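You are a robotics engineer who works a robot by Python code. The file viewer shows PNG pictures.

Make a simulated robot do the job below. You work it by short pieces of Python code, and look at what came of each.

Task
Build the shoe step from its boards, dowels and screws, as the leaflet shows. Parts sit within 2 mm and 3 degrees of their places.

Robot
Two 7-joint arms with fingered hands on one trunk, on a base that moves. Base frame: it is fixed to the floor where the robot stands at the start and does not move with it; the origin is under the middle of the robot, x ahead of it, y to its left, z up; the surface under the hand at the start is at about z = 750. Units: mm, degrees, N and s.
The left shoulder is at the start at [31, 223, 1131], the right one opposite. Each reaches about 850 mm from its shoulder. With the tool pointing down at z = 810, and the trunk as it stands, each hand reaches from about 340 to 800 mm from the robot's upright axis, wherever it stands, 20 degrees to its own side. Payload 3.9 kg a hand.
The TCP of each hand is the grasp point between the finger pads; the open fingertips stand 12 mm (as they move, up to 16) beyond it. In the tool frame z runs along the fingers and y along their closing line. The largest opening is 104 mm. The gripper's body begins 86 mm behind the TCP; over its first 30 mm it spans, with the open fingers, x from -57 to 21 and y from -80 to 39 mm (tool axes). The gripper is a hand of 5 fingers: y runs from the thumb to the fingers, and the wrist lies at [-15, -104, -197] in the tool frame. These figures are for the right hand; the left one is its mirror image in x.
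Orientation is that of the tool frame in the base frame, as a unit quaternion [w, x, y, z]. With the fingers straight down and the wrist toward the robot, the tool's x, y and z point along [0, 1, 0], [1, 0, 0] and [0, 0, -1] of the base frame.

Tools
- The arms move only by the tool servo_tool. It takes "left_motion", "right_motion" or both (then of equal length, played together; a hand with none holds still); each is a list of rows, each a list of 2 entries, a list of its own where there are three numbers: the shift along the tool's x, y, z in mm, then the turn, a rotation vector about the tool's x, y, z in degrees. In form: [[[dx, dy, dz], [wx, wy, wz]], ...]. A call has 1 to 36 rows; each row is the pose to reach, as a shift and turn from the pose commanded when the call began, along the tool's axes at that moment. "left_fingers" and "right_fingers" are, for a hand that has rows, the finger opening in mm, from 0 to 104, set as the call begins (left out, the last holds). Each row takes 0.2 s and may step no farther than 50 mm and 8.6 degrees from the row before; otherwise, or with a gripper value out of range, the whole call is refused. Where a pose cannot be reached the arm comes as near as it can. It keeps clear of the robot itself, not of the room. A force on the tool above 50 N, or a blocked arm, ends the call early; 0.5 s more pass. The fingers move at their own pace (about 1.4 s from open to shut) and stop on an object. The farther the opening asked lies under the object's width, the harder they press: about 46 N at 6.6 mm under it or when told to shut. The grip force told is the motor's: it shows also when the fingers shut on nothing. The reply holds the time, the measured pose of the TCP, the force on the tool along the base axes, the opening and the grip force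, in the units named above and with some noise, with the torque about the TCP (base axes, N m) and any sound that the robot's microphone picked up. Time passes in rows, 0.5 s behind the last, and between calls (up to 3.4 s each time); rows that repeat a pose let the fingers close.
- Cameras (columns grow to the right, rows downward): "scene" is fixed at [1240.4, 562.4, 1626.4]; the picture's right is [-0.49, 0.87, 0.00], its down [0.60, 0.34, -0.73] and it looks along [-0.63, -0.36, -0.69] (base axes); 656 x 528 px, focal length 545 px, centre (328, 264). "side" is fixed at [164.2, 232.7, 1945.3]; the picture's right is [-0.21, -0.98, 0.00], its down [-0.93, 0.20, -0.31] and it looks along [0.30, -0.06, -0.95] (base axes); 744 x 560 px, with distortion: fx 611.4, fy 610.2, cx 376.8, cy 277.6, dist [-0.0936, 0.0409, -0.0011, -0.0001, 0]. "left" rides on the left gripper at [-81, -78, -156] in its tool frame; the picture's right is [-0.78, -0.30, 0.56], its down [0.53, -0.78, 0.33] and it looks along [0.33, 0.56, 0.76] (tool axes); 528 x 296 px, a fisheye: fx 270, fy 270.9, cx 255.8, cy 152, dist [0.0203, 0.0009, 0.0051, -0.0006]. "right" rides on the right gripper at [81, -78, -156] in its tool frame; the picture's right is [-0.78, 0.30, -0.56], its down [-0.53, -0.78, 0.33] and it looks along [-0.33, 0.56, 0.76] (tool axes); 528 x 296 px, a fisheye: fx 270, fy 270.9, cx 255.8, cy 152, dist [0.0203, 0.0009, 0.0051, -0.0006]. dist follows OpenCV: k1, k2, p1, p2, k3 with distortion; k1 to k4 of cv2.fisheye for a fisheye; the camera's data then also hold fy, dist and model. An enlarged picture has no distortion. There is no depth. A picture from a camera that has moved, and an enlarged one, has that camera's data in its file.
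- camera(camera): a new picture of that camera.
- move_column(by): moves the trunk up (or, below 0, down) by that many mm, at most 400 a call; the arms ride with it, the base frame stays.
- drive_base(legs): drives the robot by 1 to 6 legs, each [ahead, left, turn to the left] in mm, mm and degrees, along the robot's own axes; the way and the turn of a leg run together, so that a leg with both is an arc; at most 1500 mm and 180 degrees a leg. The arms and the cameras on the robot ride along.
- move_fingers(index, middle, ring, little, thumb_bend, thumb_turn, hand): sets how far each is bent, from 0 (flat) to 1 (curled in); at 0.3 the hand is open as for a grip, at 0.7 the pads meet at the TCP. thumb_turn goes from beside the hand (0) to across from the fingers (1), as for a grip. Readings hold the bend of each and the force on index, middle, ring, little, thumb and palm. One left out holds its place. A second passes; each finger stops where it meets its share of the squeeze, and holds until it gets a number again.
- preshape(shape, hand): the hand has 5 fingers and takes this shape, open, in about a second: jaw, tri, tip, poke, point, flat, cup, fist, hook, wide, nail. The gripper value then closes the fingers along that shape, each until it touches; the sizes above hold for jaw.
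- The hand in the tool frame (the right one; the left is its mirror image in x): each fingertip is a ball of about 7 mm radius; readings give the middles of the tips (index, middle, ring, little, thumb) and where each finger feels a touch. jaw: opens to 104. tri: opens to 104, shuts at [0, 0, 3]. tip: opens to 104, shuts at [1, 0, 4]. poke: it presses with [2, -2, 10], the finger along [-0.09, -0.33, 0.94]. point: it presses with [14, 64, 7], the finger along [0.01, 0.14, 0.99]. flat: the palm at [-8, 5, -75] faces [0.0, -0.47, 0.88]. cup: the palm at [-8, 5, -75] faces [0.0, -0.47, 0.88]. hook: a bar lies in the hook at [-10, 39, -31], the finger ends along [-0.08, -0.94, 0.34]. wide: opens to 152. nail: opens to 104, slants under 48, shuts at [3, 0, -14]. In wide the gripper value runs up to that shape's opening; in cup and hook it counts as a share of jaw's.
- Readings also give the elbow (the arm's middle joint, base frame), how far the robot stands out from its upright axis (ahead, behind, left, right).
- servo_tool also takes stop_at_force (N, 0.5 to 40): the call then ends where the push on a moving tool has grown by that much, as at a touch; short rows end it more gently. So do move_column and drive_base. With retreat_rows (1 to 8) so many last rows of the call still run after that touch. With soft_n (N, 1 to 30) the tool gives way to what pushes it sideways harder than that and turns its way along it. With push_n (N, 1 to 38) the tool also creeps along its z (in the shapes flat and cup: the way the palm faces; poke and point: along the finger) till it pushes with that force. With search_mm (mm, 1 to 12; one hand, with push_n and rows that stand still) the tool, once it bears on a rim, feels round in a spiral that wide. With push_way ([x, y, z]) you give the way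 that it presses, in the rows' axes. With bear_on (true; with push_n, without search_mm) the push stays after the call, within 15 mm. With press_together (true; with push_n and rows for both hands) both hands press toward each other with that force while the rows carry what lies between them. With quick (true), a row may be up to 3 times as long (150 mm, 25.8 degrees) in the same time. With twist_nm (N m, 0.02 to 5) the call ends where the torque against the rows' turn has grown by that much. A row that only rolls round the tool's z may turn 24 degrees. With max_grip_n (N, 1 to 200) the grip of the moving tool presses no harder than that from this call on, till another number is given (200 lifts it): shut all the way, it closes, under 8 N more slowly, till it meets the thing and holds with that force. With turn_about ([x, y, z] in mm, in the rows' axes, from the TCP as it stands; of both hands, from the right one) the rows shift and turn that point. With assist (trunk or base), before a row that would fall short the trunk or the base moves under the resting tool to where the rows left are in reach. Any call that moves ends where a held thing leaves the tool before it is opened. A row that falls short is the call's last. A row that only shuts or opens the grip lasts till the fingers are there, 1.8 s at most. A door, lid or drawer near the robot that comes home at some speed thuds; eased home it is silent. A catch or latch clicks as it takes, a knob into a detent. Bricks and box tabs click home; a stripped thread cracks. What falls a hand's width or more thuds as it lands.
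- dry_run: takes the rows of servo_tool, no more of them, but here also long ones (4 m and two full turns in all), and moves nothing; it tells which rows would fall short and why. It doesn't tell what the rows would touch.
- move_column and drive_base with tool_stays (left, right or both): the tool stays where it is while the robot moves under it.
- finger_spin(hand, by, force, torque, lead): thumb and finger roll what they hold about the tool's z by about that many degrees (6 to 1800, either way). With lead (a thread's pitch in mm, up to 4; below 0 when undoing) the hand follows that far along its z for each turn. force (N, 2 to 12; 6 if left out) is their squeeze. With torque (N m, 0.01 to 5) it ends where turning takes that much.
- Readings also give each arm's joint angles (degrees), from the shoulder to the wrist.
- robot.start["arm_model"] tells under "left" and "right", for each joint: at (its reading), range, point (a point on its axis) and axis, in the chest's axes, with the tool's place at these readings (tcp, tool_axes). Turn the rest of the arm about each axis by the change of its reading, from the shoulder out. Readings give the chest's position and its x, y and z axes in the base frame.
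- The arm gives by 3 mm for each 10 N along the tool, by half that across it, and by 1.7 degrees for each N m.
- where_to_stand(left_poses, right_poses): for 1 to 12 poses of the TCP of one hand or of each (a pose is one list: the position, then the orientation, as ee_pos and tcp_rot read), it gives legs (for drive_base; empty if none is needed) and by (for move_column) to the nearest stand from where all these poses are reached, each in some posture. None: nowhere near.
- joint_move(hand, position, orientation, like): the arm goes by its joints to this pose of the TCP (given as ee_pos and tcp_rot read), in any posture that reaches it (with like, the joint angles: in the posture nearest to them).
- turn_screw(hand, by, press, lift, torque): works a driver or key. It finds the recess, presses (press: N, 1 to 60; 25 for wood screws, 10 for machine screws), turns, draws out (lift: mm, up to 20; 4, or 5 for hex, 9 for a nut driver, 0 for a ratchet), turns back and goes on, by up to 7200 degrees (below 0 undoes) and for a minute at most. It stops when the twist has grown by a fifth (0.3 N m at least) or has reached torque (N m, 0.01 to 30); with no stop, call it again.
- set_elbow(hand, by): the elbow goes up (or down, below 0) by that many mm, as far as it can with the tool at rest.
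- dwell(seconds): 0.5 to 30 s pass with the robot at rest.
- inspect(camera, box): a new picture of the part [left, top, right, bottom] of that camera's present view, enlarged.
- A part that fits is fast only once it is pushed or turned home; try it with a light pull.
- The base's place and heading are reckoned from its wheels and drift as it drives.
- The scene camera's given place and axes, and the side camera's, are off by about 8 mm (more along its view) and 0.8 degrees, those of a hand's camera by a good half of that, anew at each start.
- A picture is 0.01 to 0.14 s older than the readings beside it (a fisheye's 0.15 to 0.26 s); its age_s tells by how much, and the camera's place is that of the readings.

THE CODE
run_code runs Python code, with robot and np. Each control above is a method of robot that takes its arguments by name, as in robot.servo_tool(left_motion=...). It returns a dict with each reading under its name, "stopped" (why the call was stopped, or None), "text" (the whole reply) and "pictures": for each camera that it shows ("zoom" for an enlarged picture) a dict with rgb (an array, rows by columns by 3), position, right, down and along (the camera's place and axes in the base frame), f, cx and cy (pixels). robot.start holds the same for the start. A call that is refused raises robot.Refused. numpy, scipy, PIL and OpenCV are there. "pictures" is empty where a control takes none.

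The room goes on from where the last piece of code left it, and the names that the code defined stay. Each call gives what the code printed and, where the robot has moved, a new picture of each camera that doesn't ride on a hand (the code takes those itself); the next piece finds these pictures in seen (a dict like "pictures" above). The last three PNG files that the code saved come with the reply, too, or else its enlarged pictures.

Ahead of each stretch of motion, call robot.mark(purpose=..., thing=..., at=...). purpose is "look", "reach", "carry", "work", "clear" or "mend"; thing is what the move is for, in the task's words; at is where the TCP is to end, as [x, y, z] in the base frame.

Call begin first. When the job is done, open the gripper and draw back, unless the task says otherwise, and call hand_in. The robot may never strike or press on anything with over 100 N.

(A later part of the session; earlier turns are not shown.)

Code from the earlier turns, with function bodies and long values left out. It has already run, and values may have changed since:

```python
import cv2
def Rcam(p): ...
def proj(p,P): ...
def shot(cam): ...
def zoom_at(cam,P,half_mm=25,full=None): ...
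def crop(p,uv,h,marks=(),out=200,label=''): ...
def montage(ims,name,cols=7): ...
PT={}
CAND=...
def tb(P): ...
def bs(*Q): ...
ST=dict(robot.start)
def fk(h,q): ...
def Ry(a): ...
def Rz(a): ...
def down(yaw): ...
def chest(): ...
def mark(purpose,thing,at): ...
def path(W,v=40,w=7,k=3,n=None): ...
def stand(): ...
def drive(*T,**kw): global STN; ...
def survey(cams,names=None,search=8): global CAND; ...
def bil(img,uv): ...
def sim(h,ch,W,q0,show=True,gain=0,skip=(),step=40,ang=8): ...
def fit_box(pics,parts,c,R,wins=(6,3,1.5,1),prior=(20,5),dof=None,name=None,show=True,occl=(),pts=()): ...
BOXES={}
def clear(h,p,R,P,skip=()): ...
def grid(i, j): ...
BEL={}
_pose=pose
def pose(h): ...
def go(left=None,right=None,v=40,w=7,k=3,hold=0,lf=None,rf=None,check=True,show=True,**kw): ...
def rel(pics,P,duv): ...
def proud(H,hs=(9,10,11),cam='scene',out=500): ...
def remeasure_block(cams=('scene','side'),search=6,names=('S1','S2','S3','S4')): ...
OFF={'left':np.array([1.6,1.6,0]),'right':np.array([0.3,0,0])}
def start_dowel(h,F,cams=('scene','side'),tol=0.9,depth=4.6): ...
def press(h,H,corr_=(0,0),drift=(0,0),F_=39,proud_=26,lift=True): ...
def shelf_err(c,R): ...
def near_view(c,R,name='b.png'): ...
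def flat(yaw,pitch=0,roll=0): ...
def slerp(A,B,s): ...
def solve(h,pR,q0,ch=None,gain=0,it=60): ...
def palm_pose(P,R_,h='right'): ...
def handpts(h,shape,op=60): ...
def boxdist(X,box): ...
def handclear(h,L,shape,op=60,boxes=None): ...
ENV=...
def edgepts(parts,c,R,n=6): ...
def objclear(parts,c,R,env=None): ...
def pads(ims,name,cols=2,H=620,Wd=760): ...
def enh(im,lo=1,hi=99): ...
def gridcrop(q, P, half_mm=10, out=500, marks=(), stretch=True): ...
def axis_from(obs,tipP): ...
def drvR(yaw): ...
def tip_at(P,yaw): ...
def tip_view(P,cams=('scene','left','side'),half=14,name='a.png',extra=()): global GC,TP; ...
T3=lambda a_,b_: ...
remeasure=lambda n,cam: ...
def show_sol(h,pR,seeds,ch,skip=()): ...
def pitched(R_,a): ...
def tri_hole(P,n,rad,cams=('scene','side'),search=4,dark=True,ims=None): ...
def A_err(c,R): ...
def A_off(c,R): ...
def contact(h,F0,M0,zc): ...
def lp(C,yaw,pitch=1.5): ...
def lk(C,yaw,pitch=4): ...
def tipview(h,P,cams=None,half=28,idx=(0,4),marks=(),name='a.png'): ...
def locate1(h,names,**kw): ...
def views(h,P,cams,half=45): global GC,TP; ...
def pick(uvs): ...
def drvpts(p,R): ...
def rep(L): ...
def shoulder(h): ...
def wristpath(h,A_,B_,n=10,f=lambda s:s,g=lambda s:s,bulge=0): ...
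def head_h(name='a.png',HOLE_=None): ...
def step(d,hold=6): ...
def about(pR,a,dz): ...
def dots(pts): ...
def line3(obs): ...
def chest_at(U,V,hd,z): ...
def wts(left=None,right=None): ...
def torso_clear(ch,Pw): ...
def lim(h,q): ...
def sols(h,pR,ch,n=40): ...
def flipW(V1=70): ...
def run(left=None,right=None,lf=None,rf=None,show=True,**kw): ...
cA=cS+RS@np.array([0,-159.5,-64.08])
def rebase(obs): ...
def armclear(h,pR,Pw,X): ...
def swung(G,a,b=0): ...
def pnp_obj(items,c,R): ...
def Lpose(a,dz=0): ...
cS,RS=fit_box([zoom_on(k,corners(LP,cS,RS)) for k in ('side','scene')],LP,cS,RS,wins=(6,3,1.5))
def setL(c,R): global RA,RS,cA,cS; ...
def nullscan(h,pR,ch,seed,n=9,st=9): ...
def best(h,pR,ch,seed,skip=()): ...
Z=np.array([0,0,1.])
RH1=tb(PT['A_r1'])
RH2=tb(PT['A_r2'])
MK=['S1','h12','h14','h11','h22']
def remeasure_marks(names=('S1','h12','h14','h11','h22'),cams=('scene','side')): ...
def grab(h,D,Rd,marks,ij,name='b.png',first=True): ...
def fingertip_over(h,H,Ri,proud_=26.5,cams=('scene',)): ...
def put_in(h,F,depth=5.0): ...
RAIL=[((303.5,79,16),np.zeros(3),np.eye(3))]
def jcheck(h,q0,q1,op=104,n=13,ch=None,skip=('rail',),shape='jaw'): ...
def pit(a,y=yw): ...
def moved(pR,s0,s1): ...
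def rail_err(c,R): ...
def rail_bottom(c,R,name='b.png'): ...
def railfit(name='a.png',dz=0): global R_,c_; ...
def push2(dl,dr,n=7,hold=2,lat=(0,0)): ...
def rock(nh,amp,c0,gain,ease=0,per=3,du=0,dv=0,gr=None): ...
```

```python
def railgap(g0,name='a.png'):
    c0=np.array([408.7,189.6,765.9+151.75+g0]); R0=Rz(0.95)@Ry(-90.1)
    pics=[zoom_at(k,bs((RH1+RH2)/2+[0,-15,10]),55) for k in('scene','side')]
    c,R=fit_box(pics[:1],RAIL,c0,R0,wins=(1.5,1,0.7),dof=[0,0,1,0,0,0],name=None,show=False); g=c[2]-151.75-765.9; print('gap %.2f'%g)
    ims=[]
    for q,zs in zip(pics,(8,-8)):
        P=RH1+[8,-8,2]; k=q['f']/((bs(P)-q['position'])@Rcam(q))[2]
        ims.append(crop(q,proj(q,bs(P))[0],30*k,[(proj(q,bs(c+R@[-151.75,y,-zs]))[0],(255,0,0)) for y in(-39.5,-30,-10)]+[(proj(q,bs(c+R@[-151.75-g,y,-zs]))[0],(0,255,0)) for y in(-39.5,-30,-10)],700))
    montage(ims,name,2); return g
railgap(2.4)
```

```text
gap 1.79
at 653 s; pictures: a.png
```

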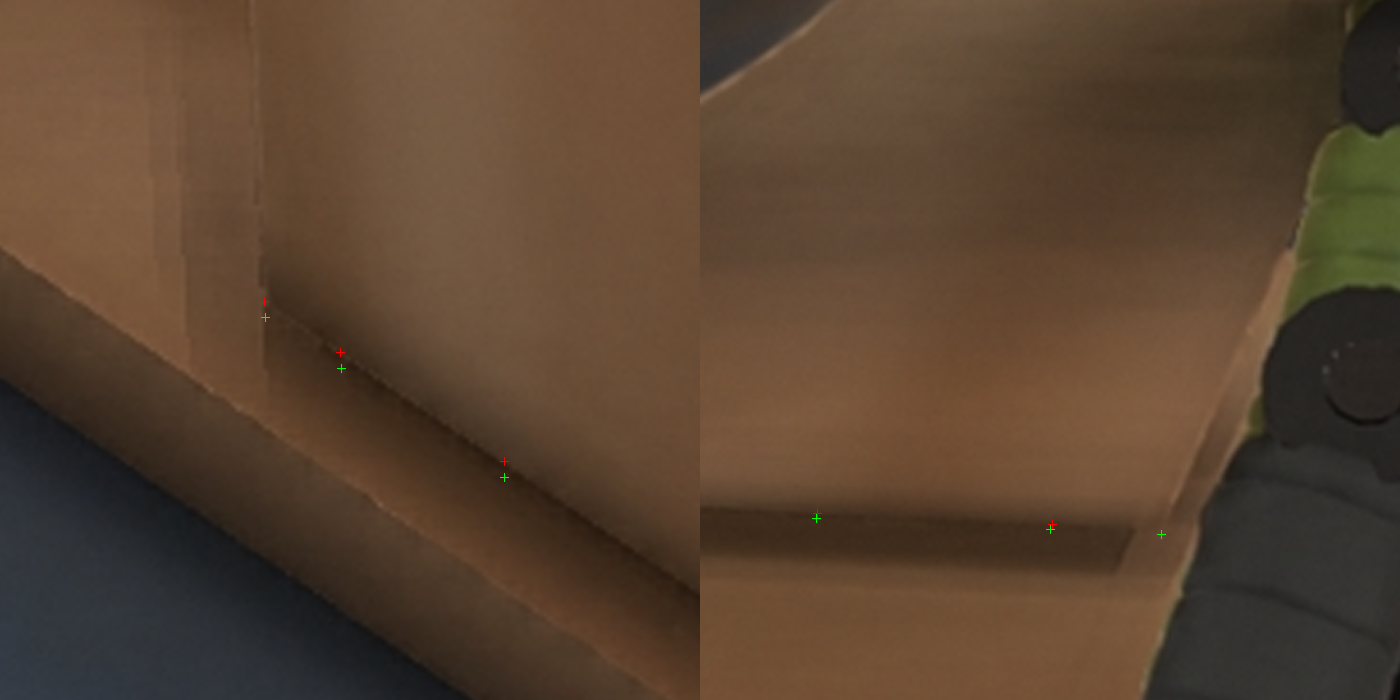

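```python
rock(7,8,0.5,0.35,ease=0,gr=0.45)
railgap(0.5)
```

```text
t=658.1  {'right_touch': [[8.8, 45.9, -0.6], [-9.4, 45.0, 4.5], [-26.8, 43.4, 0.3], None, [8.8, -33.5, 3.3]]}
left p [422.1 160.2 995.4] read-p [0. 0. 0.] dR [0. 0. 0.] F [ 0.8 -2.1 46.7] M [ 1.57  0.63 -0.03] gap 0.0 grip 0.0 ff [4.5, 0.0, 0.1, 0.1, 2.5, 42.1] q [93, 0, -99, 63, 34, -43, 71] elb [ 262.  594. 1161.]
right p [403.2 193.9 911.6] read-p [0. 0. 0.] dR [0. 0. 0.] F [-2.3 -0.3 18.4] M [-0.54 -0.04  0.11] gap 69.5 grip 46.1 ff [22.3, 15.2, 5.6, 0.1, 42.9, 0.1] q [21, 4, -27, 86, -66, -42, 160] elb [-95. 269. 858.]
gap 2.78
at 658 s; pictures: scene, side, a.png
```

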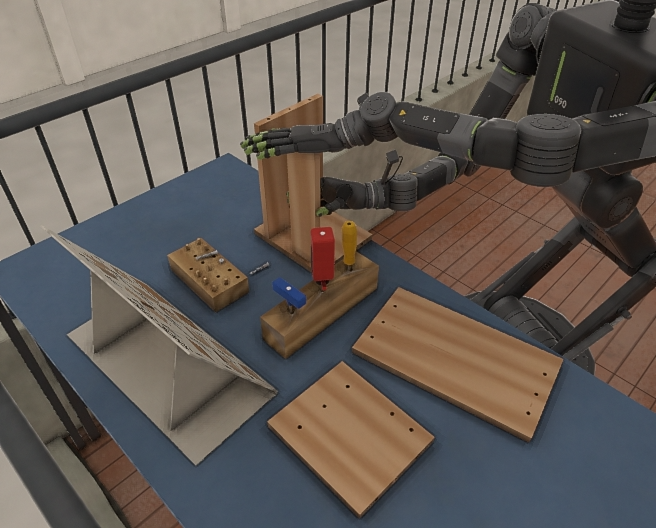

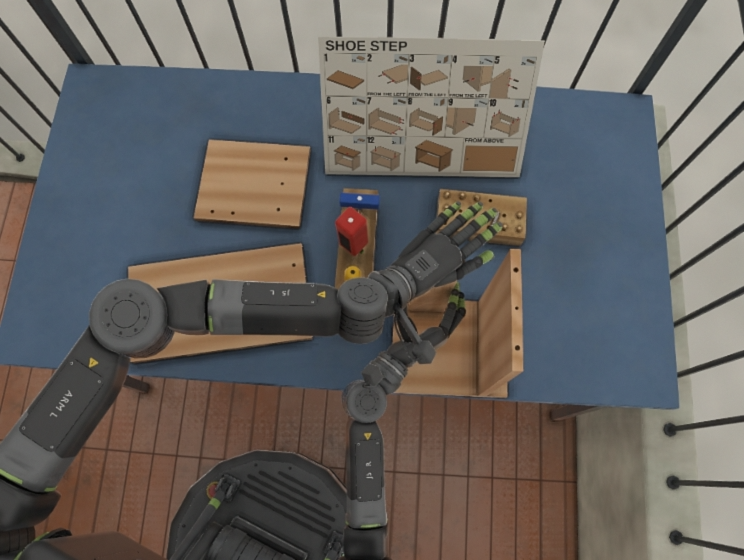

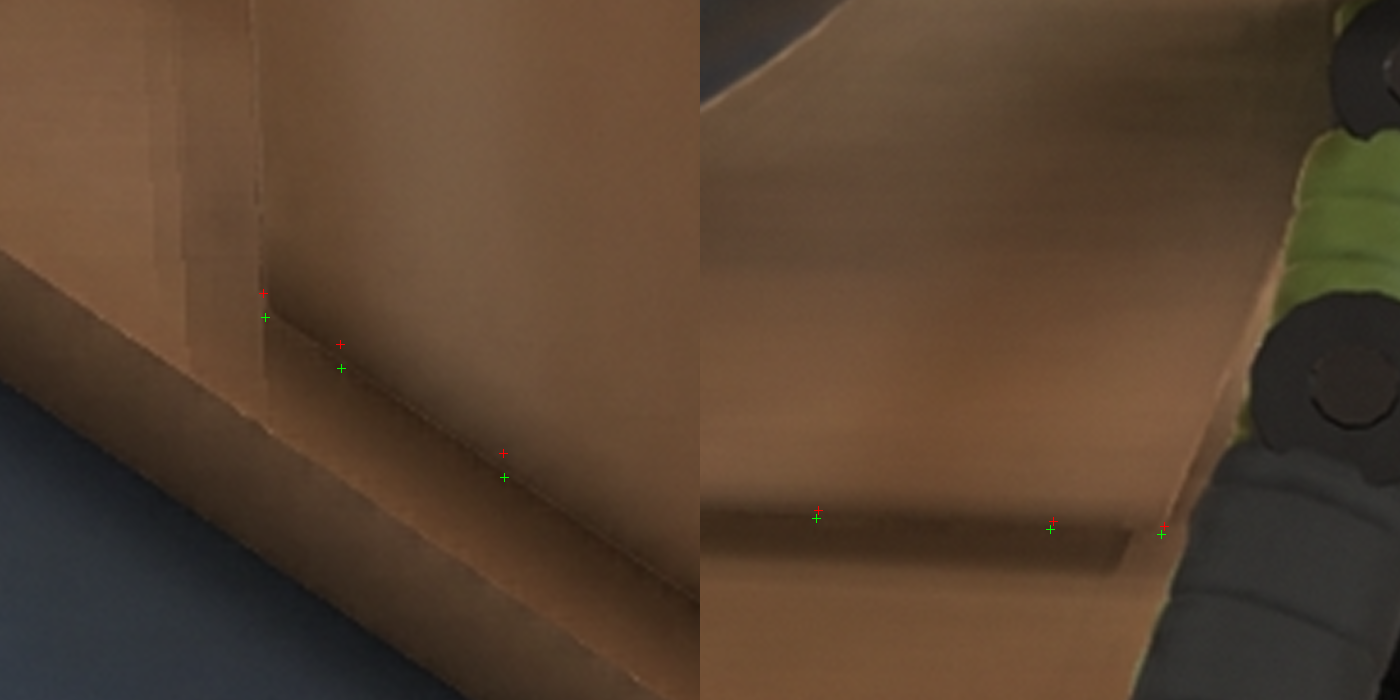

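```python
def prof(q,A_,B_,d,rng_=np.arange(-4,4.01,0.2),n=40):
    img=q['rgb'].astype(np.float32); out=[]
    for s in rng_: out.append(bil(img,proj(q,bs(np.linspace(A_,B_,n)+s*np.array(d)))).mean())
    return np.array(out)
import matplotlib; matplotlib.use('Agg'); import matplotlib.pyplot as plt
```

```text
Traceback (most recent call last):
  File "code309", line 5, in <module>
    import matplotlib; matplotlib.use('Agg'); import matplotlib.pyplot as plt
    ^^^^^^^^^^^^^^^^^
ModuleNotFoundError: No module named 'matplotlib'
at 658 s; pictures: none, as the robot has not moved
```

```python
def unwrap(q,O,ex,ey,xs,ys,s=20):
    X,Y=np.meshgrid(np.arange(xs[0],xs[1],1/s),np.arange(ys[1],ys[0],-1/s)); P=O+X.reshape(-1,1)*np.array(ex)+Y.reshape(-1,1)*np.array(ey)
    im=bil(q['rgb'].astype(np.float32),proj(q,bs(P))).reshape(*X.shape,3); return im
def mk(im,ys,s=20,at=(0,)):
    im=enh(np.clip(im,0,255).astype(np.uint8)).copy()
    for y in at: cv2.line(im,(0,int((ys[1]-y)*s)),(30,int((ys[1]-y)*s)),(0,255,0),1)
    return im
ex=Rz(1)@[1,0,0]; ey=Rz(1)@[0,1,0]; ez=np.array([0,0,1.])
ims=[]
q=zoom_at('scene',bs([418,165,768]),40)
ims.append(mk(unwrap(q,np.array([417.2,160,765.9]),ey,ez,(-12,15),(-12,12)),(-12,12),at=(0,1,2)))
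ims.append(mk(unwrap(q,cA*[1,1,0]+[0,0,765.9]+93.8*ex+25*ey,ey,ez,(-12,15),(-12,12)),(-12,12),at=(0,1,2)))
q=zoom_at('scene',bs([405,80,768]),40)
ims.append(mk(unwrap(q,cS*[1,1,0]+[0,0,765.9]+8*ey+75*ex,-ex,ez,(-12,15),(-12,12)),(-12,12),at=(0,1,2)))
montage(ims,'a.png',3)
for n in('E_f','E_b'):
    X,res,_=tri_hole(PT[n],ez,4); print(n,None if X is None else (X-PT[n]).round(2),[(o-PT[n]).round(2) for o in _])
```

```text
E_f [-1.07 -2.43 -4.1 ] [array([4.19, 8.78, 0.  ]), array([ 0.43, -4.19,  0.  ])]
E_b [-1.39  0.04 -5.64] [array([ 5.08, 10.04,  0.  ]), array([-2.94,  1.51,  0.  ])]
at 658 s; pictures: a.png
```

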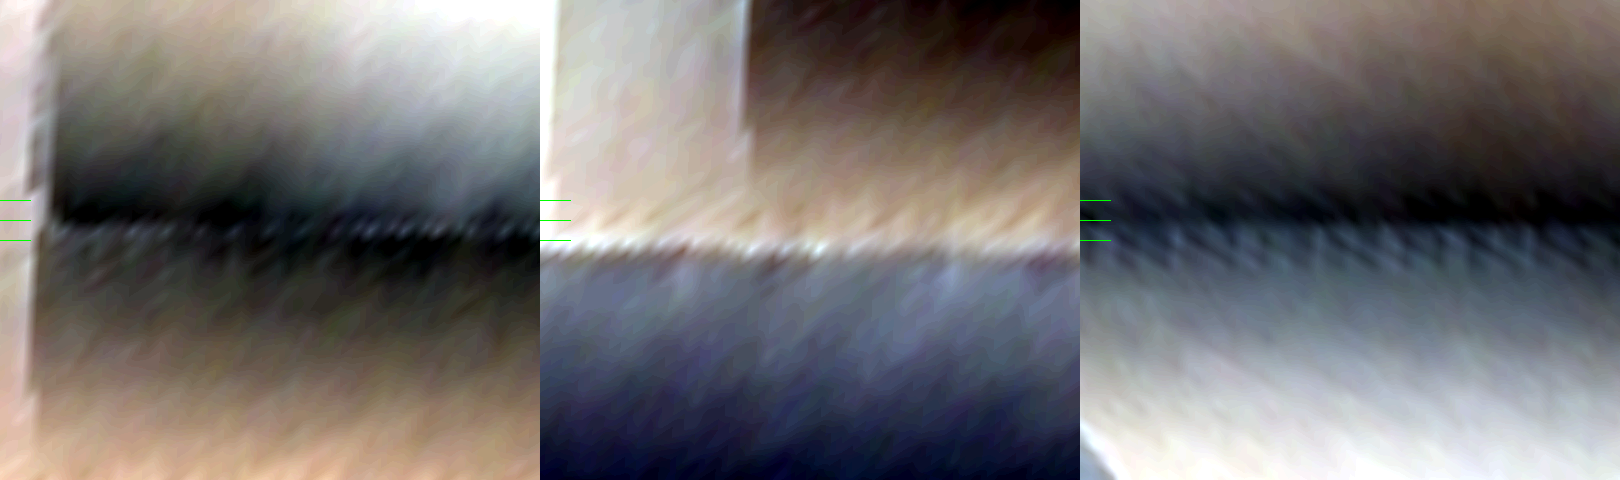

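```python
for ij in[(0,0),(0,1),(1,0),(1,3),(1,5),(2,3),(2,4),(2,5)]: print(ij,grid(*ij).round(1))
print(OFF,MK,{n:tb(PT[n]).round(1) for n in MK})
```

```text
(0, 0) [574.1   6.5 805.1]
(0, 1) [575.4  36.5 805.1]
(1, 0) [604.4   5.2 805.1]
(1, 3) [608.1  95.1 805.1]
(1, 5) [610.5 155.1 805.1]
(2, 3) [638.3  93.8 805.1]
(2, 4) [639.6 123.8 805.1]
(2, 5) [640.8 153.8 805.1]
{'left': array([0.9, 0.7, 0. ]), 'right': array([0.8, 0. , 0. ])} ['S1', 'h12', 'h14', 'h11', 'h22'] {'S1': array([577.7,  96.5, 805.1]), 'h12': array([606.9,  65. , 796.1]), 'h14': array([609.5, 125. , 796.1]), 'h11': array([605.7,  35. , 796.1]), 'h22': array([636.9,  63.7, 796.1])}
at 658 s; pictures: none, as the robot has not moved
```

```python
BOXES['rail']=((303.5,79,16),np.array([408.7,189.6,917.65]),Rz(1)@Ry(-90)); ENV.pop('rail',None)
HS={'Ef':tb(PT['E_f']),'Eb':tb(PT['E_b']),'R1':RH1+[0,0,303.5],'R2':RH2+[0,0,303.5]}
seedsR=[np.array([60,30,-60,70,30,60,0.]),np.array([60,30,-60,70,-100,-60,120.]),np.array([100,40,-100,90,-40,60,-60.])]
def bestm(h,pR,ch,seeds,skip=()):
    return max([best(h,pR,ch,s,skip) for s in seeds],key=lambda b:b[0])
for st in[(-30,230,-10,1210),(-30,200,0,1210),(-30,260,-15,1210)]:
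    c2=chest_at(*st); print(st)
    for nm,P,yaw in[('d00',grid(0,0)+[0,0,3],45),('d10',grid(1,0)+[0,0,3],45),('d13',grid(1,3)+[0,0,3],45),('d23',grid(2,3)+[0,0,3],45),('Ef',HS['Ef']+[0,0,35],60),('Eb',HS['Eb']+[0,0,35],45),('R2',HS['R2']+[0,0,35],45)]:
        print('  ',nm,bestm('right',(P,down(yaw)),c2,seedsR))
```

```text
(-30, 230, -10, 1210)
   d00 (40, 37, 263, (30, 'hand', 'block'), [77, 17, -106, 39, -52, 38, 128], [235.0, -120.0, 1124.0])
   d10 (-99,)
   d13 (-99,)
   d23 (-99,)
   Ef (28, 14, 203, (73, 'hand', 'shelf'), [136, 53, -122, 129, 117, -42, -5], [56.0, -266.0, 1351.0])
   Eb (68, 34, 269, (73, 'hand', 'shelf'), [86, 42, -66, 109, 86, -75, 12], [162.0, -238.0, 1194.0])
   R2 (82, 41, 246, (73, 'hand', 'rail'), [94, 21, -77, 102, 79, -70, 28], [234.0, -146.0, 1232.0])
(-30, 200, 0, 1210)
   d00 (40, 29, 300, (30, 'hand', 'block'), [82, 31, -117, 59, -54, 26, 142], [269.0, -178.0, 1157.0])
   d10 (37, 35, 286, (27, 'hand', 'block'), [77, 27, -105, 46, -57, 34, 136], [275.0, -153.0, 1129.0])
   d13 (31, 27, 265, (21, 'hand', 'block'), [81, 16, -119, 45, -50, 28, 145], [298.0, -95.0, 1145.0])
   d23 (np.float64(14.839598859938079), 20, 241, (27, 'hand', 'block'), [76, 7, -110, 22, -46, 38, 132], [298.0, -45.0, 1116.0])
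   Ef (12, 6, 174, (73, 'hand', 'shelf'), [152, 55, -136, 137, 113, -38, 7], [93.0, -285.0, 1374.0])
   Eb (52, 26, 253, (73, 'hand', 'shelf'), [84, 50, -63, 118, 83, -77, 22], [206.0, -264.0, 1191.0])
   R2 (70, 35, 242, (73, 'hand', 'rail'), [88, 26, -69, 108, 72, -79, 35], [286.0, -152.0, 1201.0])
(-30, 260, -15, 1210)
   d00 (np.float64(-4.559217137395642), 10, 228, (30, 'hand', 'block'), [73, 3, -95, 13, -52, 51, 112], [227.0, -36.0, 1104.0])
   d10 (-99,)
   d13 (-99,)
   d23 (-99,)
   Ef (38, 19, 227, (73, 'hand', 'shelf'), [104, 56, -86, 124, 108, -61, -6], [48.0, -260.0, 1255.0])
   Eb (78, 39, 279, (73, 'hand', 'shelf'), [89, 40, -71, 104, 91, -71, 4], [129.0, -217.0, 1209.0])
   R2 (83, 44, 243, (73, 'hand', 'rail'), [106, 21, -92, 100, 92, -56, 22], [191.0, -133.0, 1292.0])
at 658 s; pictures: none, as the robot has not moved
```

```python
for st in[(-30,200,0,1165),(-30,200,0,1110),(-50,170,0,1135),(-70,140,5,1135)]:
    c2=chest_at(*st); print(st)
    for nm,P,yaw in[('d00',grid(0,0)+[0,0,3],45),('d13',grid(1,3)+[0,0,3],45),('d23',grid(2,3)+[0,0,3],45),('Ef',HS['Ef']+[0,0,35],45),('Ef',HS['Ef']+[0,0,35],75),('Eb',HS['Eb']+[0,0,35],45),('R2',HS['R2']+[0,0,35],45)]:
        print('  ',nm,yaw,best('right',(P,down(yaw)),c2,seedsR[1] if nm[0]=='d' else np.array([90,42,-70,109,86,-75,12.])))
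```

```text
(-30, 200, 0, 1165)
   d00 45 (40, 22, 309, (30, 'hand', 'block'), [92, 35, -122, 68, -57, 26, 149], [272.0, -194.0, 1150.0])
   d13 45 (31, 46, 281, (21, 'hand', 'block'), [81, 23, -99, 56, 100, -37, -18], [294.0, -133.0, 1097.0])
   d23 45 (37, 38, 266, (27, 'hand', 'block'), [82, 16, -103, 41, 115, -38, -32], [306.0, -94.0, 1098.0])
   Ef 45 (10, 5, 143, (73, 'hand', 'shelf'), [158, 56, -128, 139, 109, -48, 31], [83.0, -286.0, 1337.0])
   Ef 75 (28, 14, 186, (73, 'hand', 'shelf'), [155, 56, -131, 130, 135, -47, -21], [96.0, -286.0, 1330.0])
   Eb 45 (54, 27, 246, (73, 'hand', 'shelf'), [84, 46, -52, 116, 85, -87, 22], [230.0, -248.0, 1142.0])
   R2 45 (74, 37, 231, (73, 'hand', 'rail'), [102, 28, -76, 107, 82, -75, 37], [286.0, -158.0, 1218.0])
(-30, 200, 0, 1110)
   d00 45 (40, 64, 323, (30, 'hand', 'block'), [77, 43, -78, 77, 86, -50, -14], [250.0, -230.0, 1029.0])
   d13 45 (31, 51, 295, (21, 'hand', 'block'), [85, 28, -90, 67, 89, -45, -9], [300.0, -161.0, 1052.0])
   d23 45 (37, 46, 283, (27, 'hand', 'block'), [85, 23, -90, 55, 95, -46, -18], [312.0, -133.0, 1051.0])
   Ef 45 (18, 9, 142, (73, 'hand', 'shelf'), [154, 59, -106, 134, 116, -63, 31], [108.0, -295.0, 1259.0])
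   Ef 75 (34, 17, 177, (73, 'hand', 'shelf'), [150, 60, -110, 126, 135, -61, -12], [119.0, -296.0, 1250.0])
   Eb 45 (60, 30, 241, (73, 'hand', 'shelf'), [123, 52, -86, 114, 104, -72, 22], [200.0, -268.0, 1209.0])
   R2 45 (78, 39, 222, (73, 'hand', 'rail'), [120, 28, -82, 104, 94, -72, 37], [279.0, -159.0, 1229.0])
(-50, 170, 0, 1135)
   d00 45 (38, 19, 299, (30, 'hand', 'block'), [99, 30, -126, 68, -53, 26, 153], [272.0, -202.0, 1145.0])
   d13 45 (31, 42, 272, (21, 'hand', 'block'), [81, 19, -89, 53, 92, -44, -15], [288.0, -141.0, 1061.0])
   d23 45 (37, 33, 258, (27, 'hand', 'block'), [87, 11, -106, 36, 118, -40, -31], [302.0, -95.0, 1085.0])
   Ef 45 (22, 11, 152, (73, 'hand', 'shelf'), [157, 50, -120, 133, 113, -50, 33], [92.0, -291.0, 1328.0])
   Ef 75 (38, 19, 190, (73, 'hand', 'shelf'), [146, 52, -114, 124, 132, -53, -12], [120.0, -302.0, 1294.0])
   Eb 45 (66, 33, 247, (73, 'hand', 'shelf'), [112, 46, -79, 110, 95, -73, 24], [211.0, -273.0, 1208.0])
   R2 45 (83, 45, 230, (73, 'hand', 'rail'), [115, 22, -84, 99, 90, -69, 36], [270.0, -160.0, 1242.0])
(-70, 140, 5, 1135)
   d00 45 (40, 59, 310, (30, 'hand', 'block'), [78, 37, -84, 67, 87, -45, -13], [258.0, -236.0, 1056.0])
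   d13 45 (31, 43, 276, (21, 'hand', 'block'), [84, 20, -95, 51, 96, -41, -13], [295.0, -147.0, 1074.0])
   d23 45 (np.float64(35.928464551801625), 25, 230, (27, 'hand', 'block'), [68, 2, -22, 33, 41, -63, -35], [280.0, -60.0, 1002.0])
   Ef 45 (24, 12, 155, (73, 'hand', 'shelf'), [151, 50, -114, 132, 107, -55, 41], [131.0, -305.0, 1315.0])
   Ef 75 (40, 20, 196, (73, 'hand', 'shelf'), [146, 52, -115, 124, 129, -52, -7], [141.0, -312.0, 1298.0])
   Eb 45 (68, 34, 252, (73, 'hand', 'shelf'), [105, 45, -71, 109, 90, -79, 28], [238.0, -275.0, 1185.0])
   R2 45 (83, 45, 234, (73, 'hand', 'rail'), [121, 23, -94, 96, 94, -64, 37], [264.0, -163.0, 1272.0])
at 658 s; pictures: none, as the robot has not moved
```

```python
p0,R0=pose('right'); l0,L0=pose('left'); pm=_pose('right')[0]; print(p0,pm,l0)
mark('clear','rail',p0+[-70,0,20])
dz=pm[2]-p0[2]+3
run(left=[(l0+[0,0,d],L0) for d in(12,28,45)],right=[(p0+[0,0,dz*s],R0) for s in(0.4,0.8,1)])
p1,R1=pose('right')
ch=chest(); qn=np.array(ST['right_joint angles'],float)
up=(np.array([330,190,1150.]),down(23))
qb,e=solve('right',(p1+[-60,5,10],R1),qn)
for seed in([95,35,-80,85,85,-65,5],[75,30,-55,85,65,-80,20]):
    qg,e=solve('right',up,np.array(seed,float)); print(qg.round(0),e); jcheck('right',qb,qg,op=98,skip=())
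```

```text
[405.29 189.46 895.4 ] [403.24 193.89 911.6 ] [425.61 160.39 966.15]
t=659.8  {'right_touch': [[7.1, 44.6, -0.7], [-11.2, 43.9, 4.2], [-27.8, 43.9, 0.2], None, [5.6, -35.3, 3.0]]}
left p [ 425.   160.5 1010.9] read-p [0. 0. 0.] dR [0. 0. 0.] F [0.1 0.  0.2] M [-0.03  0.01 -0.02] gap 0.0 grip 0.1 ff [0.1, 0.0, 0.0, 0.1, 0.0, 0.1] q [93, 1, -96, 66, 33, -45, 72] elb [ 263.  602. 1163.]
right p [405.8 192.7 914.8] read-p [0. 0. 0.] dR [0. 0. 0.] F [ 1.1  3.8 -2.3] M [-0.23 -0.02 -0.04] gap 74.9 grip 45.8 ff [20.8, 14.1, 5.0, 0.1, 43.0, 0.1] q [21, 4, -27, 89, -62, -43, 156] elb [-96. 266. 860.]
[104.  38. -75.  79.  96. -77.  -2.] 1.3844854680202676e-13
[346. 198. 925.] minz 882 minV 130 elb [-148.  265.  845.] (64, 'hand', 'shelf') 49
[380. 212. 933.] minz 900 minV 139 elb [-115.  237.  858.] (58, 'hand', 'rail') 78
[408. 226. 941.] minz 915 minV 148 elb [-84. 211. 878.] (26, 'hand', 'rail') 108
[429. 237. 948.] minz 930 minV 156 elb [-57. 186. 902.] (-1, 'hand', 'rail') 137
[442. 245. 955.] minz 938 minV 162 elb [-33. 163. 931.] (-22, 'hand', 'rail') 165
[448. 248. 964.] minz 945 minV 165 elb [-14. 141. 964.] (-38, 'hand', 'rail') 190
[446. 246. 976.] minz 956 minV 167 elb [  0. 122. 999.] (-42, 'hand', 'rail') 212
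[438. 239. 991.] minz 973 minV 167 elb [   9.  105. 1037.] (-42, 'hand', 'rail') 230
[ 425.  229. 1012.] minz 997 minV 164 elb [  13.   90. 1076.] (-25, 'hand', 'rail') 243
[ 406.  218. 1038.] minz 1027 minV 159 elb [  11.   77. 1115.] (5, 'hand', 'rail') 253
[ 384.  206. 1070.] minz 1063 minV 151 elb [   4.   67. 1153.] (39, 'hand', 'rail') 259
[ 358.  197. 1108.] minz 1103 minV 142 elb [  -8.   59. 1189.] (80, 'hand', 'rail') 262
[ 330.  190. 1150.] minz 1146 minV 136 elb [ -24.   53. 1224.] (128, 'hand', 'rail') 262
[ 90.  31. -49.  79.  80. -91.  -2.] 2.940861705325063e-13
[346. 198. 925.] minz 882 minV 130 elb [-148.  265.  845.] (64, 'hand', 'shelf') 49
[373. 193. 927.] minz 893 minV 122 elb [-119.  242.  856.] (56, 'hand', 'shelf') 74
[396. 190. 931.] minz 903 minV 116 elb [-92. 219. 871.] (41, 'hand', 'rail') 100
[415. 189. 936.] minz 916 minV 111 elb [-68. 198. 890.] (18, 'hand', 'rail') 123
[428. 189. 943.] minz 929 minV 108 elb [-45. 178. 913.] (-2, 'hand', 'rail') 147
[435. 189. 954.] minz 938 minV 107 elb [-26. 159. 939.] (-18, 'hand', 'rail') 170
[436. 189. 968.] minz 952 minV 108 elb [-10. 141. 967.] (-31, 'hand', 'rail') 191
[430. 190. 987.] minz 972 minV 111 elb [  2. 125. 998.] (-38, 'hand', 'rail') 209
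[ 419.  190. 1011.] minz 998 minV 118 elb [  11.  111. 1030.] (-28, 'hand', 'rail') 225
[ 403.  190. 1039.] minz 1029 minV 126 elb [  16.   98. 1063.] (5, 'hand', 'rail') 237
[ 383.  190. 1072.] minz 1065 minV 133 elb [  17.   87. 1097.] (41, 'hand', 'rail') 247
[ 358.  190. 1110.] minz 1105 minV 133 elb [  14.   78. 1131.] (82, 'hand', 'rail') 254
[ 330.  190. 1150.] minz 1146 minV 136 elb [   8.   70. 1164.] (128, 'hand', 'rail') 258
at 660 s; pictures: scene, side
```

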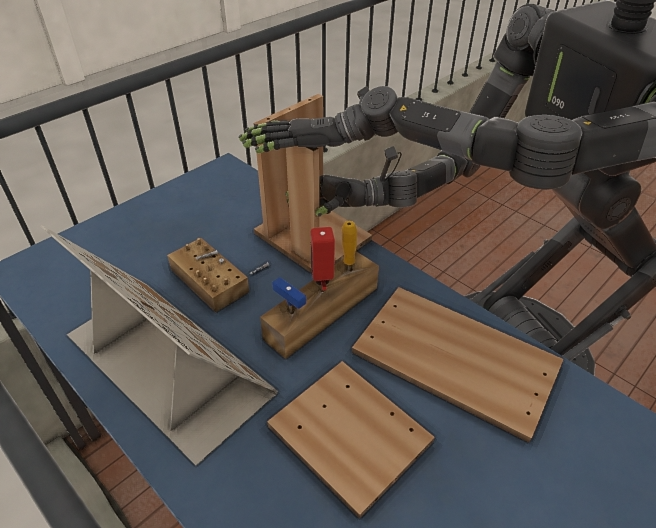

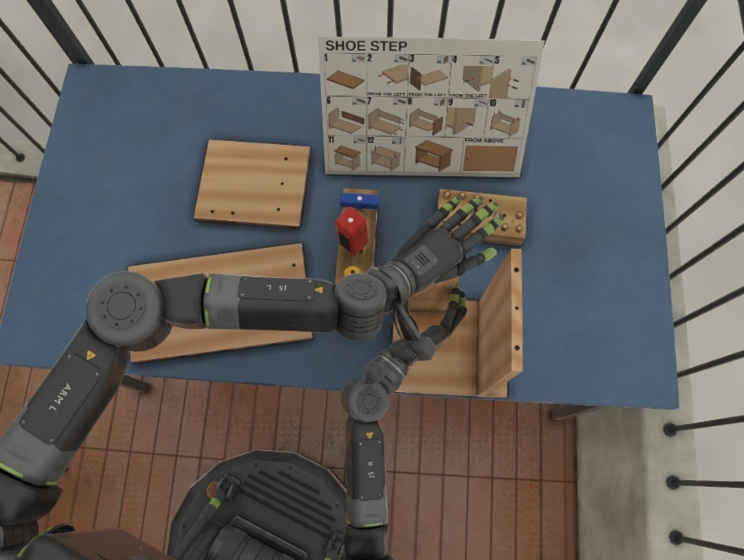

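```python
l0,L0=pose('left'); lp_=palm_pose(np.array([360,540,1180.]),flat(-55),'left')
mark('clear','rail',lp_[0])
go(left=[(l0+[0,25,45],L0),lp_],v=45)
ims=[]
for n,P in HS.items():
    X,res,o=tri_hole(P,Z,4,ims=ims); print(n,X.round(2),res,(X-P).round(2))
montage(ims,'a.png',8)
```

```text
t=663.6  {'right_touch': [[5.9, 45.5, -0.9], [-11.1, 44.9, 3.7], [-28.7, 44.3, 0.8], None, [6.6, -35.2, 2.9]]}
left p [ 371.2  510.1 1111.5] read-p [ 0.6 -2.4 -1. ] dR [-0.   0.3  0. ] F [ 0.3 -1.  -0.7] M [ 0.02 -0.02  0.02] gap 96.2 grip 0.0 ff [0.0, 0.0, 0.1, 0.0, 0.0, 0.0] q [112, 68, -98, 125, 64, -38, 42] elb [ 203.  961. 1208.]
Ef [ 275.     70.97 1069.33] [0.17, 0.17] [ 0.43  0.19 -0.03]
Eb [ 395.05   71.5  1069.49] [0.11, 0.11] [ 0.5  -1.51 -0.01]
R1 [ 410.64  166.61 1069.44] [0.08, 0.08] [ 1.84 -1.57  0.04]
R2 [ 410.43  210.56 1069.49] [0.05, 0.05] [ 2.43 -1.59  0.09]
at 664 s; pictures: scene, side, a.png
```

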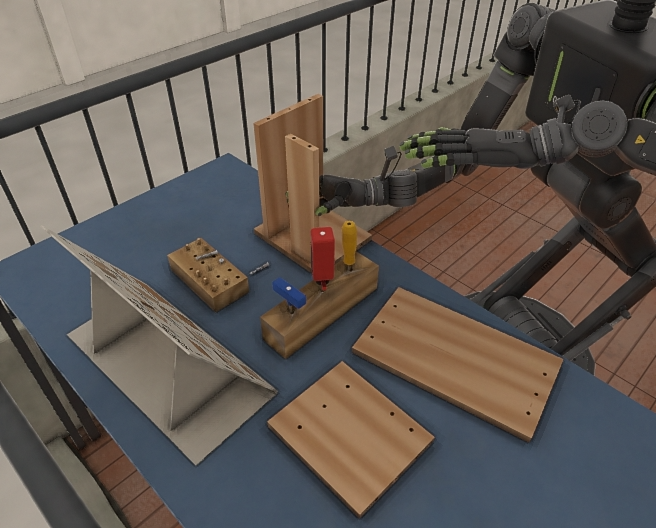

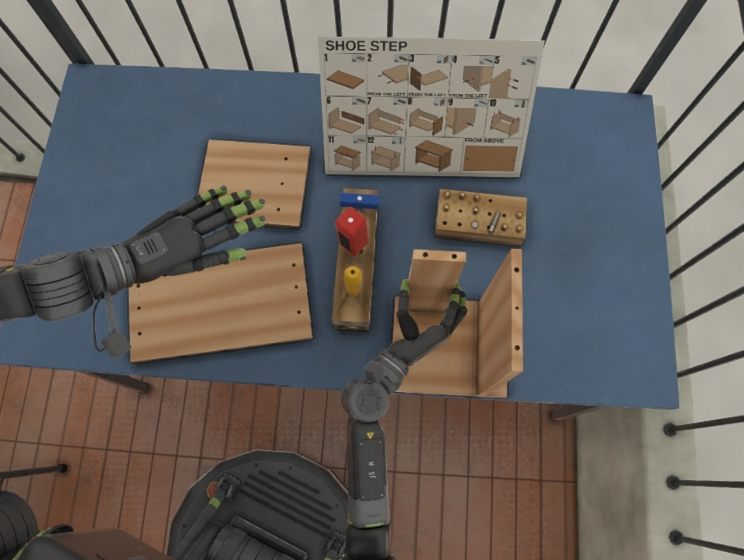

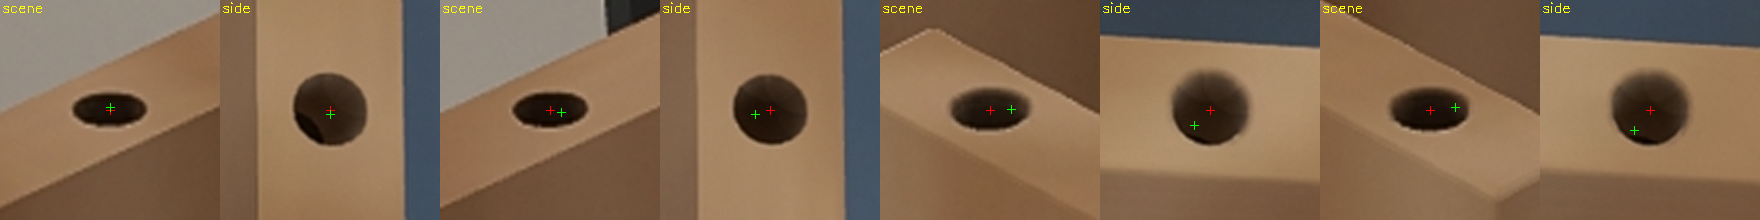

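```python
p1,R1=pose('right'); qn=np.array(ST['right_joint angles'],float)
def showlog(log,ch,h='right',op=98):
    for l in log: print(l[0].round(0),l[2].round(0).astype(int),'elb',l[3][3].round(0),'dq',int(l[4]),l[5],torso_clear(ch,l[3]),handclear(h,[l[:2]],'jaw',op),round(l[6],1))
for up in[(np.array([330,190,1150.]),down(23))]:
    W=[(p1,R1),(p1+[-45,3,5],R1),(np.array([320,205,980.]),slerp(R1,up[1],0.25)),(np.array([310,200,1070.]),slerp(R1,up[1],0.6)),up]
    q_,log=sim('right',ch,W,qn,show=False); showlog(log,ch)
qb,e=solve('right',(np.array([255,200,960.]),slerp(R1,up[1],0.1)),qn); qg,e=solve('right',(np.array([300,190,1150.]),down(23)),np.array([95,35,-75,85,90,-80,0.])); print(qb.round(0),qg.round(0)); jcheck('right',qb,qg,op=98,skip=())
```

```text
[383. 194. 918.] [ 18   6 -28  94 -60 -45 154] elb [-114.  262.  853.] dq 5 (56, 'hand', 'rail') 59 [7] 0.0
[361. 195. 920.] [ 15   8 -28  99 -59 -46 153] elb [-134.  260.  848.] dq 5 (62, 'hand', 'shelf') 55 [27] 0.0
[353. 197. 932.] [ 15  12 -28 104 -51 -45 144] elb [-145.  235.  852.] dq 8 (57, 'hand', 'shelf') 75 [29] 0.0
[344. 199. 944.] [ 16  18 -30 109 -43 -45 136] elb [-154.  207.  860.] dq 8 (53, 'hand', 'shelf') 99 [32] 0.0
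[336. 201. 956.] [ 17  24 -31 113 -35 -46 130] elb [-161.  175.  873.] dq 8 (50, 'hand', 'shelf') 119 [33] 0.0
[328. 203. 968.] [ 20  30 -33 116 -27 -46 124] elb [-165.  144.  891.] dq 8 (47, 'hand', 'shelf') 141 [32] 0.0
[320. 205. 980.] [ 23  36 -35 119 -19 -47 119] elb [-169.  113.  913.] dq 8 (44, 'hand', 'shelf') 155 [32] 0.0
[318. 204. 995.] [ 29  42 -38 121  -8 -47 113] elb [-165.   81.  945.] dq 10 (40, 'hand', 'shelf') 176 [31] 0.0
[ 317.  203. 1010.] [ 36  48 -42 121   2 -45 107] elb [-161.   55.  979.] dq 10 (36, 'hand', 'shelf') 193 [30] 0.0
[ 315.  202. 1025.] [ 44  53 -46 121  14 -44  99] elb [-157.   35. 1014.] dq 11 (33, 'hand', 'shelf') 208 [31] 0.0
[ 313.  202. 1040.] [ 53  56 -51 120  26 -43  89] elb [-153.   20. 1047.] dq 12 (33, 'hand', 'shelf') 221 [32] 0.0
[ 312.  201. 1055.] [ 62  58 -56 118  39 -42  78] elb [-148.   12. 1077.] dq 13 (40, 'hand', 'shelf') 232 [32] 0.0
[ 310.  200. 1070.] [ 70  59 -60 116  53 -43  65] elb [-140.    7. 1101.] dq 13 (53, 'hand', 'shelf') 243 [34] 0.0
[ 313.  199. 1081.] [ 77  57 -62 112  64 -46  52] elb [-127.    7. 1119.] dq 12 (65, 'hand', 'shelf') 253 [34] 0.0
[ 316.  197. 1093.] [ 82  55 -64 107  73 -51  41] elb [-111.    9. 1134.] dq 11 (78, 'hand', 'shelf') 261 [36] 0.0
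[ 319.  196. 1104.] [ 86  52 -65 102  80 -56  31] elb [ -93.   14. 1147.] dq 10 (92, 'hand', 'shelf') 268 [41] 0.0
[ 321.  194. 1116.] [ 90  49 -65  97  85 -62  22] elb [ -74.   21. 1161.] dq 8 (106, 'hand', 'rail') 271 [48] 0.0
[ 324.  193. 1127.] [ 94  45 -66  91  88 -69  14] elb [ -55.   30. 1176.] dq 8 (112, 'hand', 'rail') 272 [55] 0.0
[ 327.  191. 1139.] [ 97  41 -67  85  91 -75   6] elb [ -36.   41. 1192.] dq 7 (120, 'hand', 'rail') 269 [62] 0.0
[ 330.  190. 1150.] [101  37 -68  79  92 -80  -1] elb [ -17.   55. 1208.] dq 7 (128, 'hand', 'rail') 263 [68] 0.0
[  2.  26. -26. 126. -42. -48. 136.] [101.  41. -68.  86.  94. -80.   2.]
[255. 200. 960.] minz 926 minV 124 elb [-237.  194.  867.] (74, 'hand', 'shelf') 83
[288. 210. 953.] minz 929 minV 131 elb [-201.  173.  874.] (63, 'hand', 'shelf') 103
[316. 221. 948.] minz 931 minV 138 elb [-166.  153.  888.] (64, 'hand', 'shelf') 127
[338. 229. 946.] minz 929 minV 145 elb [-135.  133.  907.] (68, 'hand', 'shelf') 149
[354. 234. 947.] minz 929 minV 150 elb [-106.  115.  931.] (58, 'hand', 'rail') 172
[364. 235. 953.] minz 934 minV 154 elb [-81.  99. 959.] (38, 'hand', 'rail') 193
[369. 232. 963.] minz 945 minV 156 elb [-61.  84. 991.] (22, 'hand', 'rail') 213
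[368. 227. 979.] minz 963 minV 156 elb [ -45.   72. 1025.] (12, 'hand', 'rail') 230
[ 362.  219. 1002.] minz 989 minV 154 elb [ -34.   61. 1061.] (7, 'hand', 'rail') 244
[ 352.  210. 1030.] minz 1020 minV 152 elb [ -29.   53. 1099.] (21, 'hand', 'rail') 255
[ 338.  201. 1065.] minz 1058 minV 145 elb [ -28.   47. 1136.] (51, 'hand', 'rail') 262
[ 321.  195. 1105.] minz 1101 minV 139 elb [ -33.   42. 1173.] (92, 'hand', 'rail') 266
[ 300.  190. 1150.] minz 1146 minV 136 elb [ -42.   40. 1209.] (140, 'hand', 'rail') 267
at 664 s; pictures: none, as the robot has not moved
```

```python
mark('clear','rail',up[0])
Wr=[(p1+[-45,3,5],R1),(np.array([315,208,980.]),slerp(R1,up[1],0.25)),(np.array([305,203,1070.]),slerp(R1,up[1],0.6)),up]
L=[(p1+[0,0.5,0],R1),(p1+[0,1,0],R1)]+path([(p1+[0,1,0],R1)]+Wr,v=30,w=7.5,k=3)
run(right=L,rf=98)
print(chest()[0].round(0))
s0=(*stand()[0],stand()[1]); s1=(-50,175,0); ch=chest()
for h in('right','left'):
    Pw=ch[0]+fk(h,np.array(ST[h+'_joint angles'],float))[2]@ch[1].T; out=[]
    for s in np.linspace(0,1,9):
        sx=np.array(s0)+(np.array(s1)-s0)*s; pR=moved(pose(h),s0,sx); Pw2=np.array([moved((x,np.eye(3)),s0,sx)[0] for x in Pw]); out.append((clear(h,pR[0],pR[1],Pw2),handclear(h,[pR],'jaw' if h=='right' else 'flat',98)[0]))
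    print(h,out,pR[0].round(0))
```

```text
t=669.5  
right p [ 329.8  187.2 1150.3] read-p [0. 0. 0.] dR [0. 0. 0.] F [-0.3  0.1  0.1] M [ 0.    0.03 -0.02] gap 96.0 grip 0.0 ff [0.0, 0.0, 0.0, 0.0, 0.0, 0.0] q [99, 36, -65, 78, 91, -82, -2] elb [ -16.   50. 1201.]
[-154.  545. 1167.]
right [((128, 'hand', 'rail'), 69), ((121, 'hand', 'rail'), 67), ((120, 'hand', 'rail'), 68), ((122, 'hand', 'shelf'), 70), ((121, 'hand', 'shelf'), 69), ((125, 'hand', 'shelf'), 71), ((132, 'hand', 'shelf'), 78), ((143, 'hand', 'shelf'), 92), ((155, 'hand', 'shelf'), 112)] [ 517.   26. 1150.]
left [((263, 'hand', 'drv'), 228), ((246, 'hand', 'drv'), 210), ((231, 'hand', 'drv'), 194), ((217, 'hand', 'drv'), 179), ((204, 'hand', 'drv'), 166), ((193, 'hand', 'drv'), 152), ((174, 'hand', 'rail'), 136), ((156, 'hand', 'rail'), 123), ((138, 'hand', 'rail'), 112)] [ 435.  338. 1110.]
at 669 s; pictures: scene, side
```

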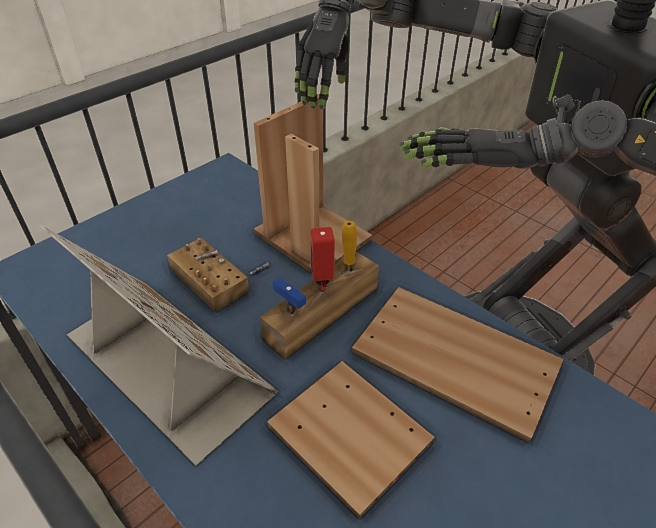

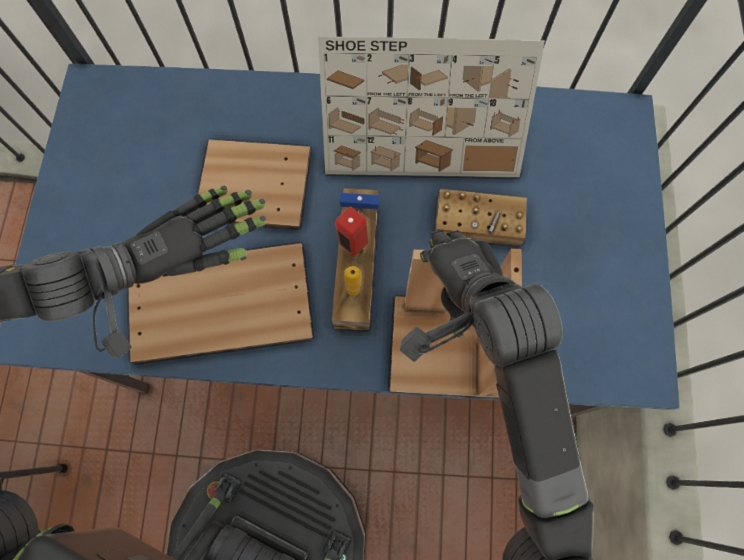

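```python
mark('reach','dowel for the shelf',grid(0,0))
drive((-50,175,0))
good=['B_f','B_s','B_b','B_r1','B_r2','T_l1','T_ls','T_l2','T_r1','T_rs','T_r2','S1','key','h12','h14','h11','h22']
survey(['left','right'],good,search=14)
print([(k,o['n']) for k,o in enumerate(CAND)])
pads([shot('left')['rgb'],shot('right')['rgb']],'b.png',H=300,Wd=530)
```

```text
t=672.2  
legs [[158.0, -341.5, 22.1]] stand (array([-48.87, 177.8 ]), np.float64(-0.3223685560549554))
[(0, 'S1'), (1, 'key'), (2, 'h12'), (3, 'h14'), (4, 'h11'), (5, 'h22'), (6, 'B_f'), (7, 'B_s'), (8, 'B_b'), (9, 'B_r2'), (10, 'T_r1'), (11, 'T_rs'), (12, 'T_r2'), (13, 'S1'), (14, 'key'), (15, 'h12'), (16, 'h14'), (17, 'h11'), (18, 'h22')]
at 672 s; pictures: scene, side, a.png, b.png
```

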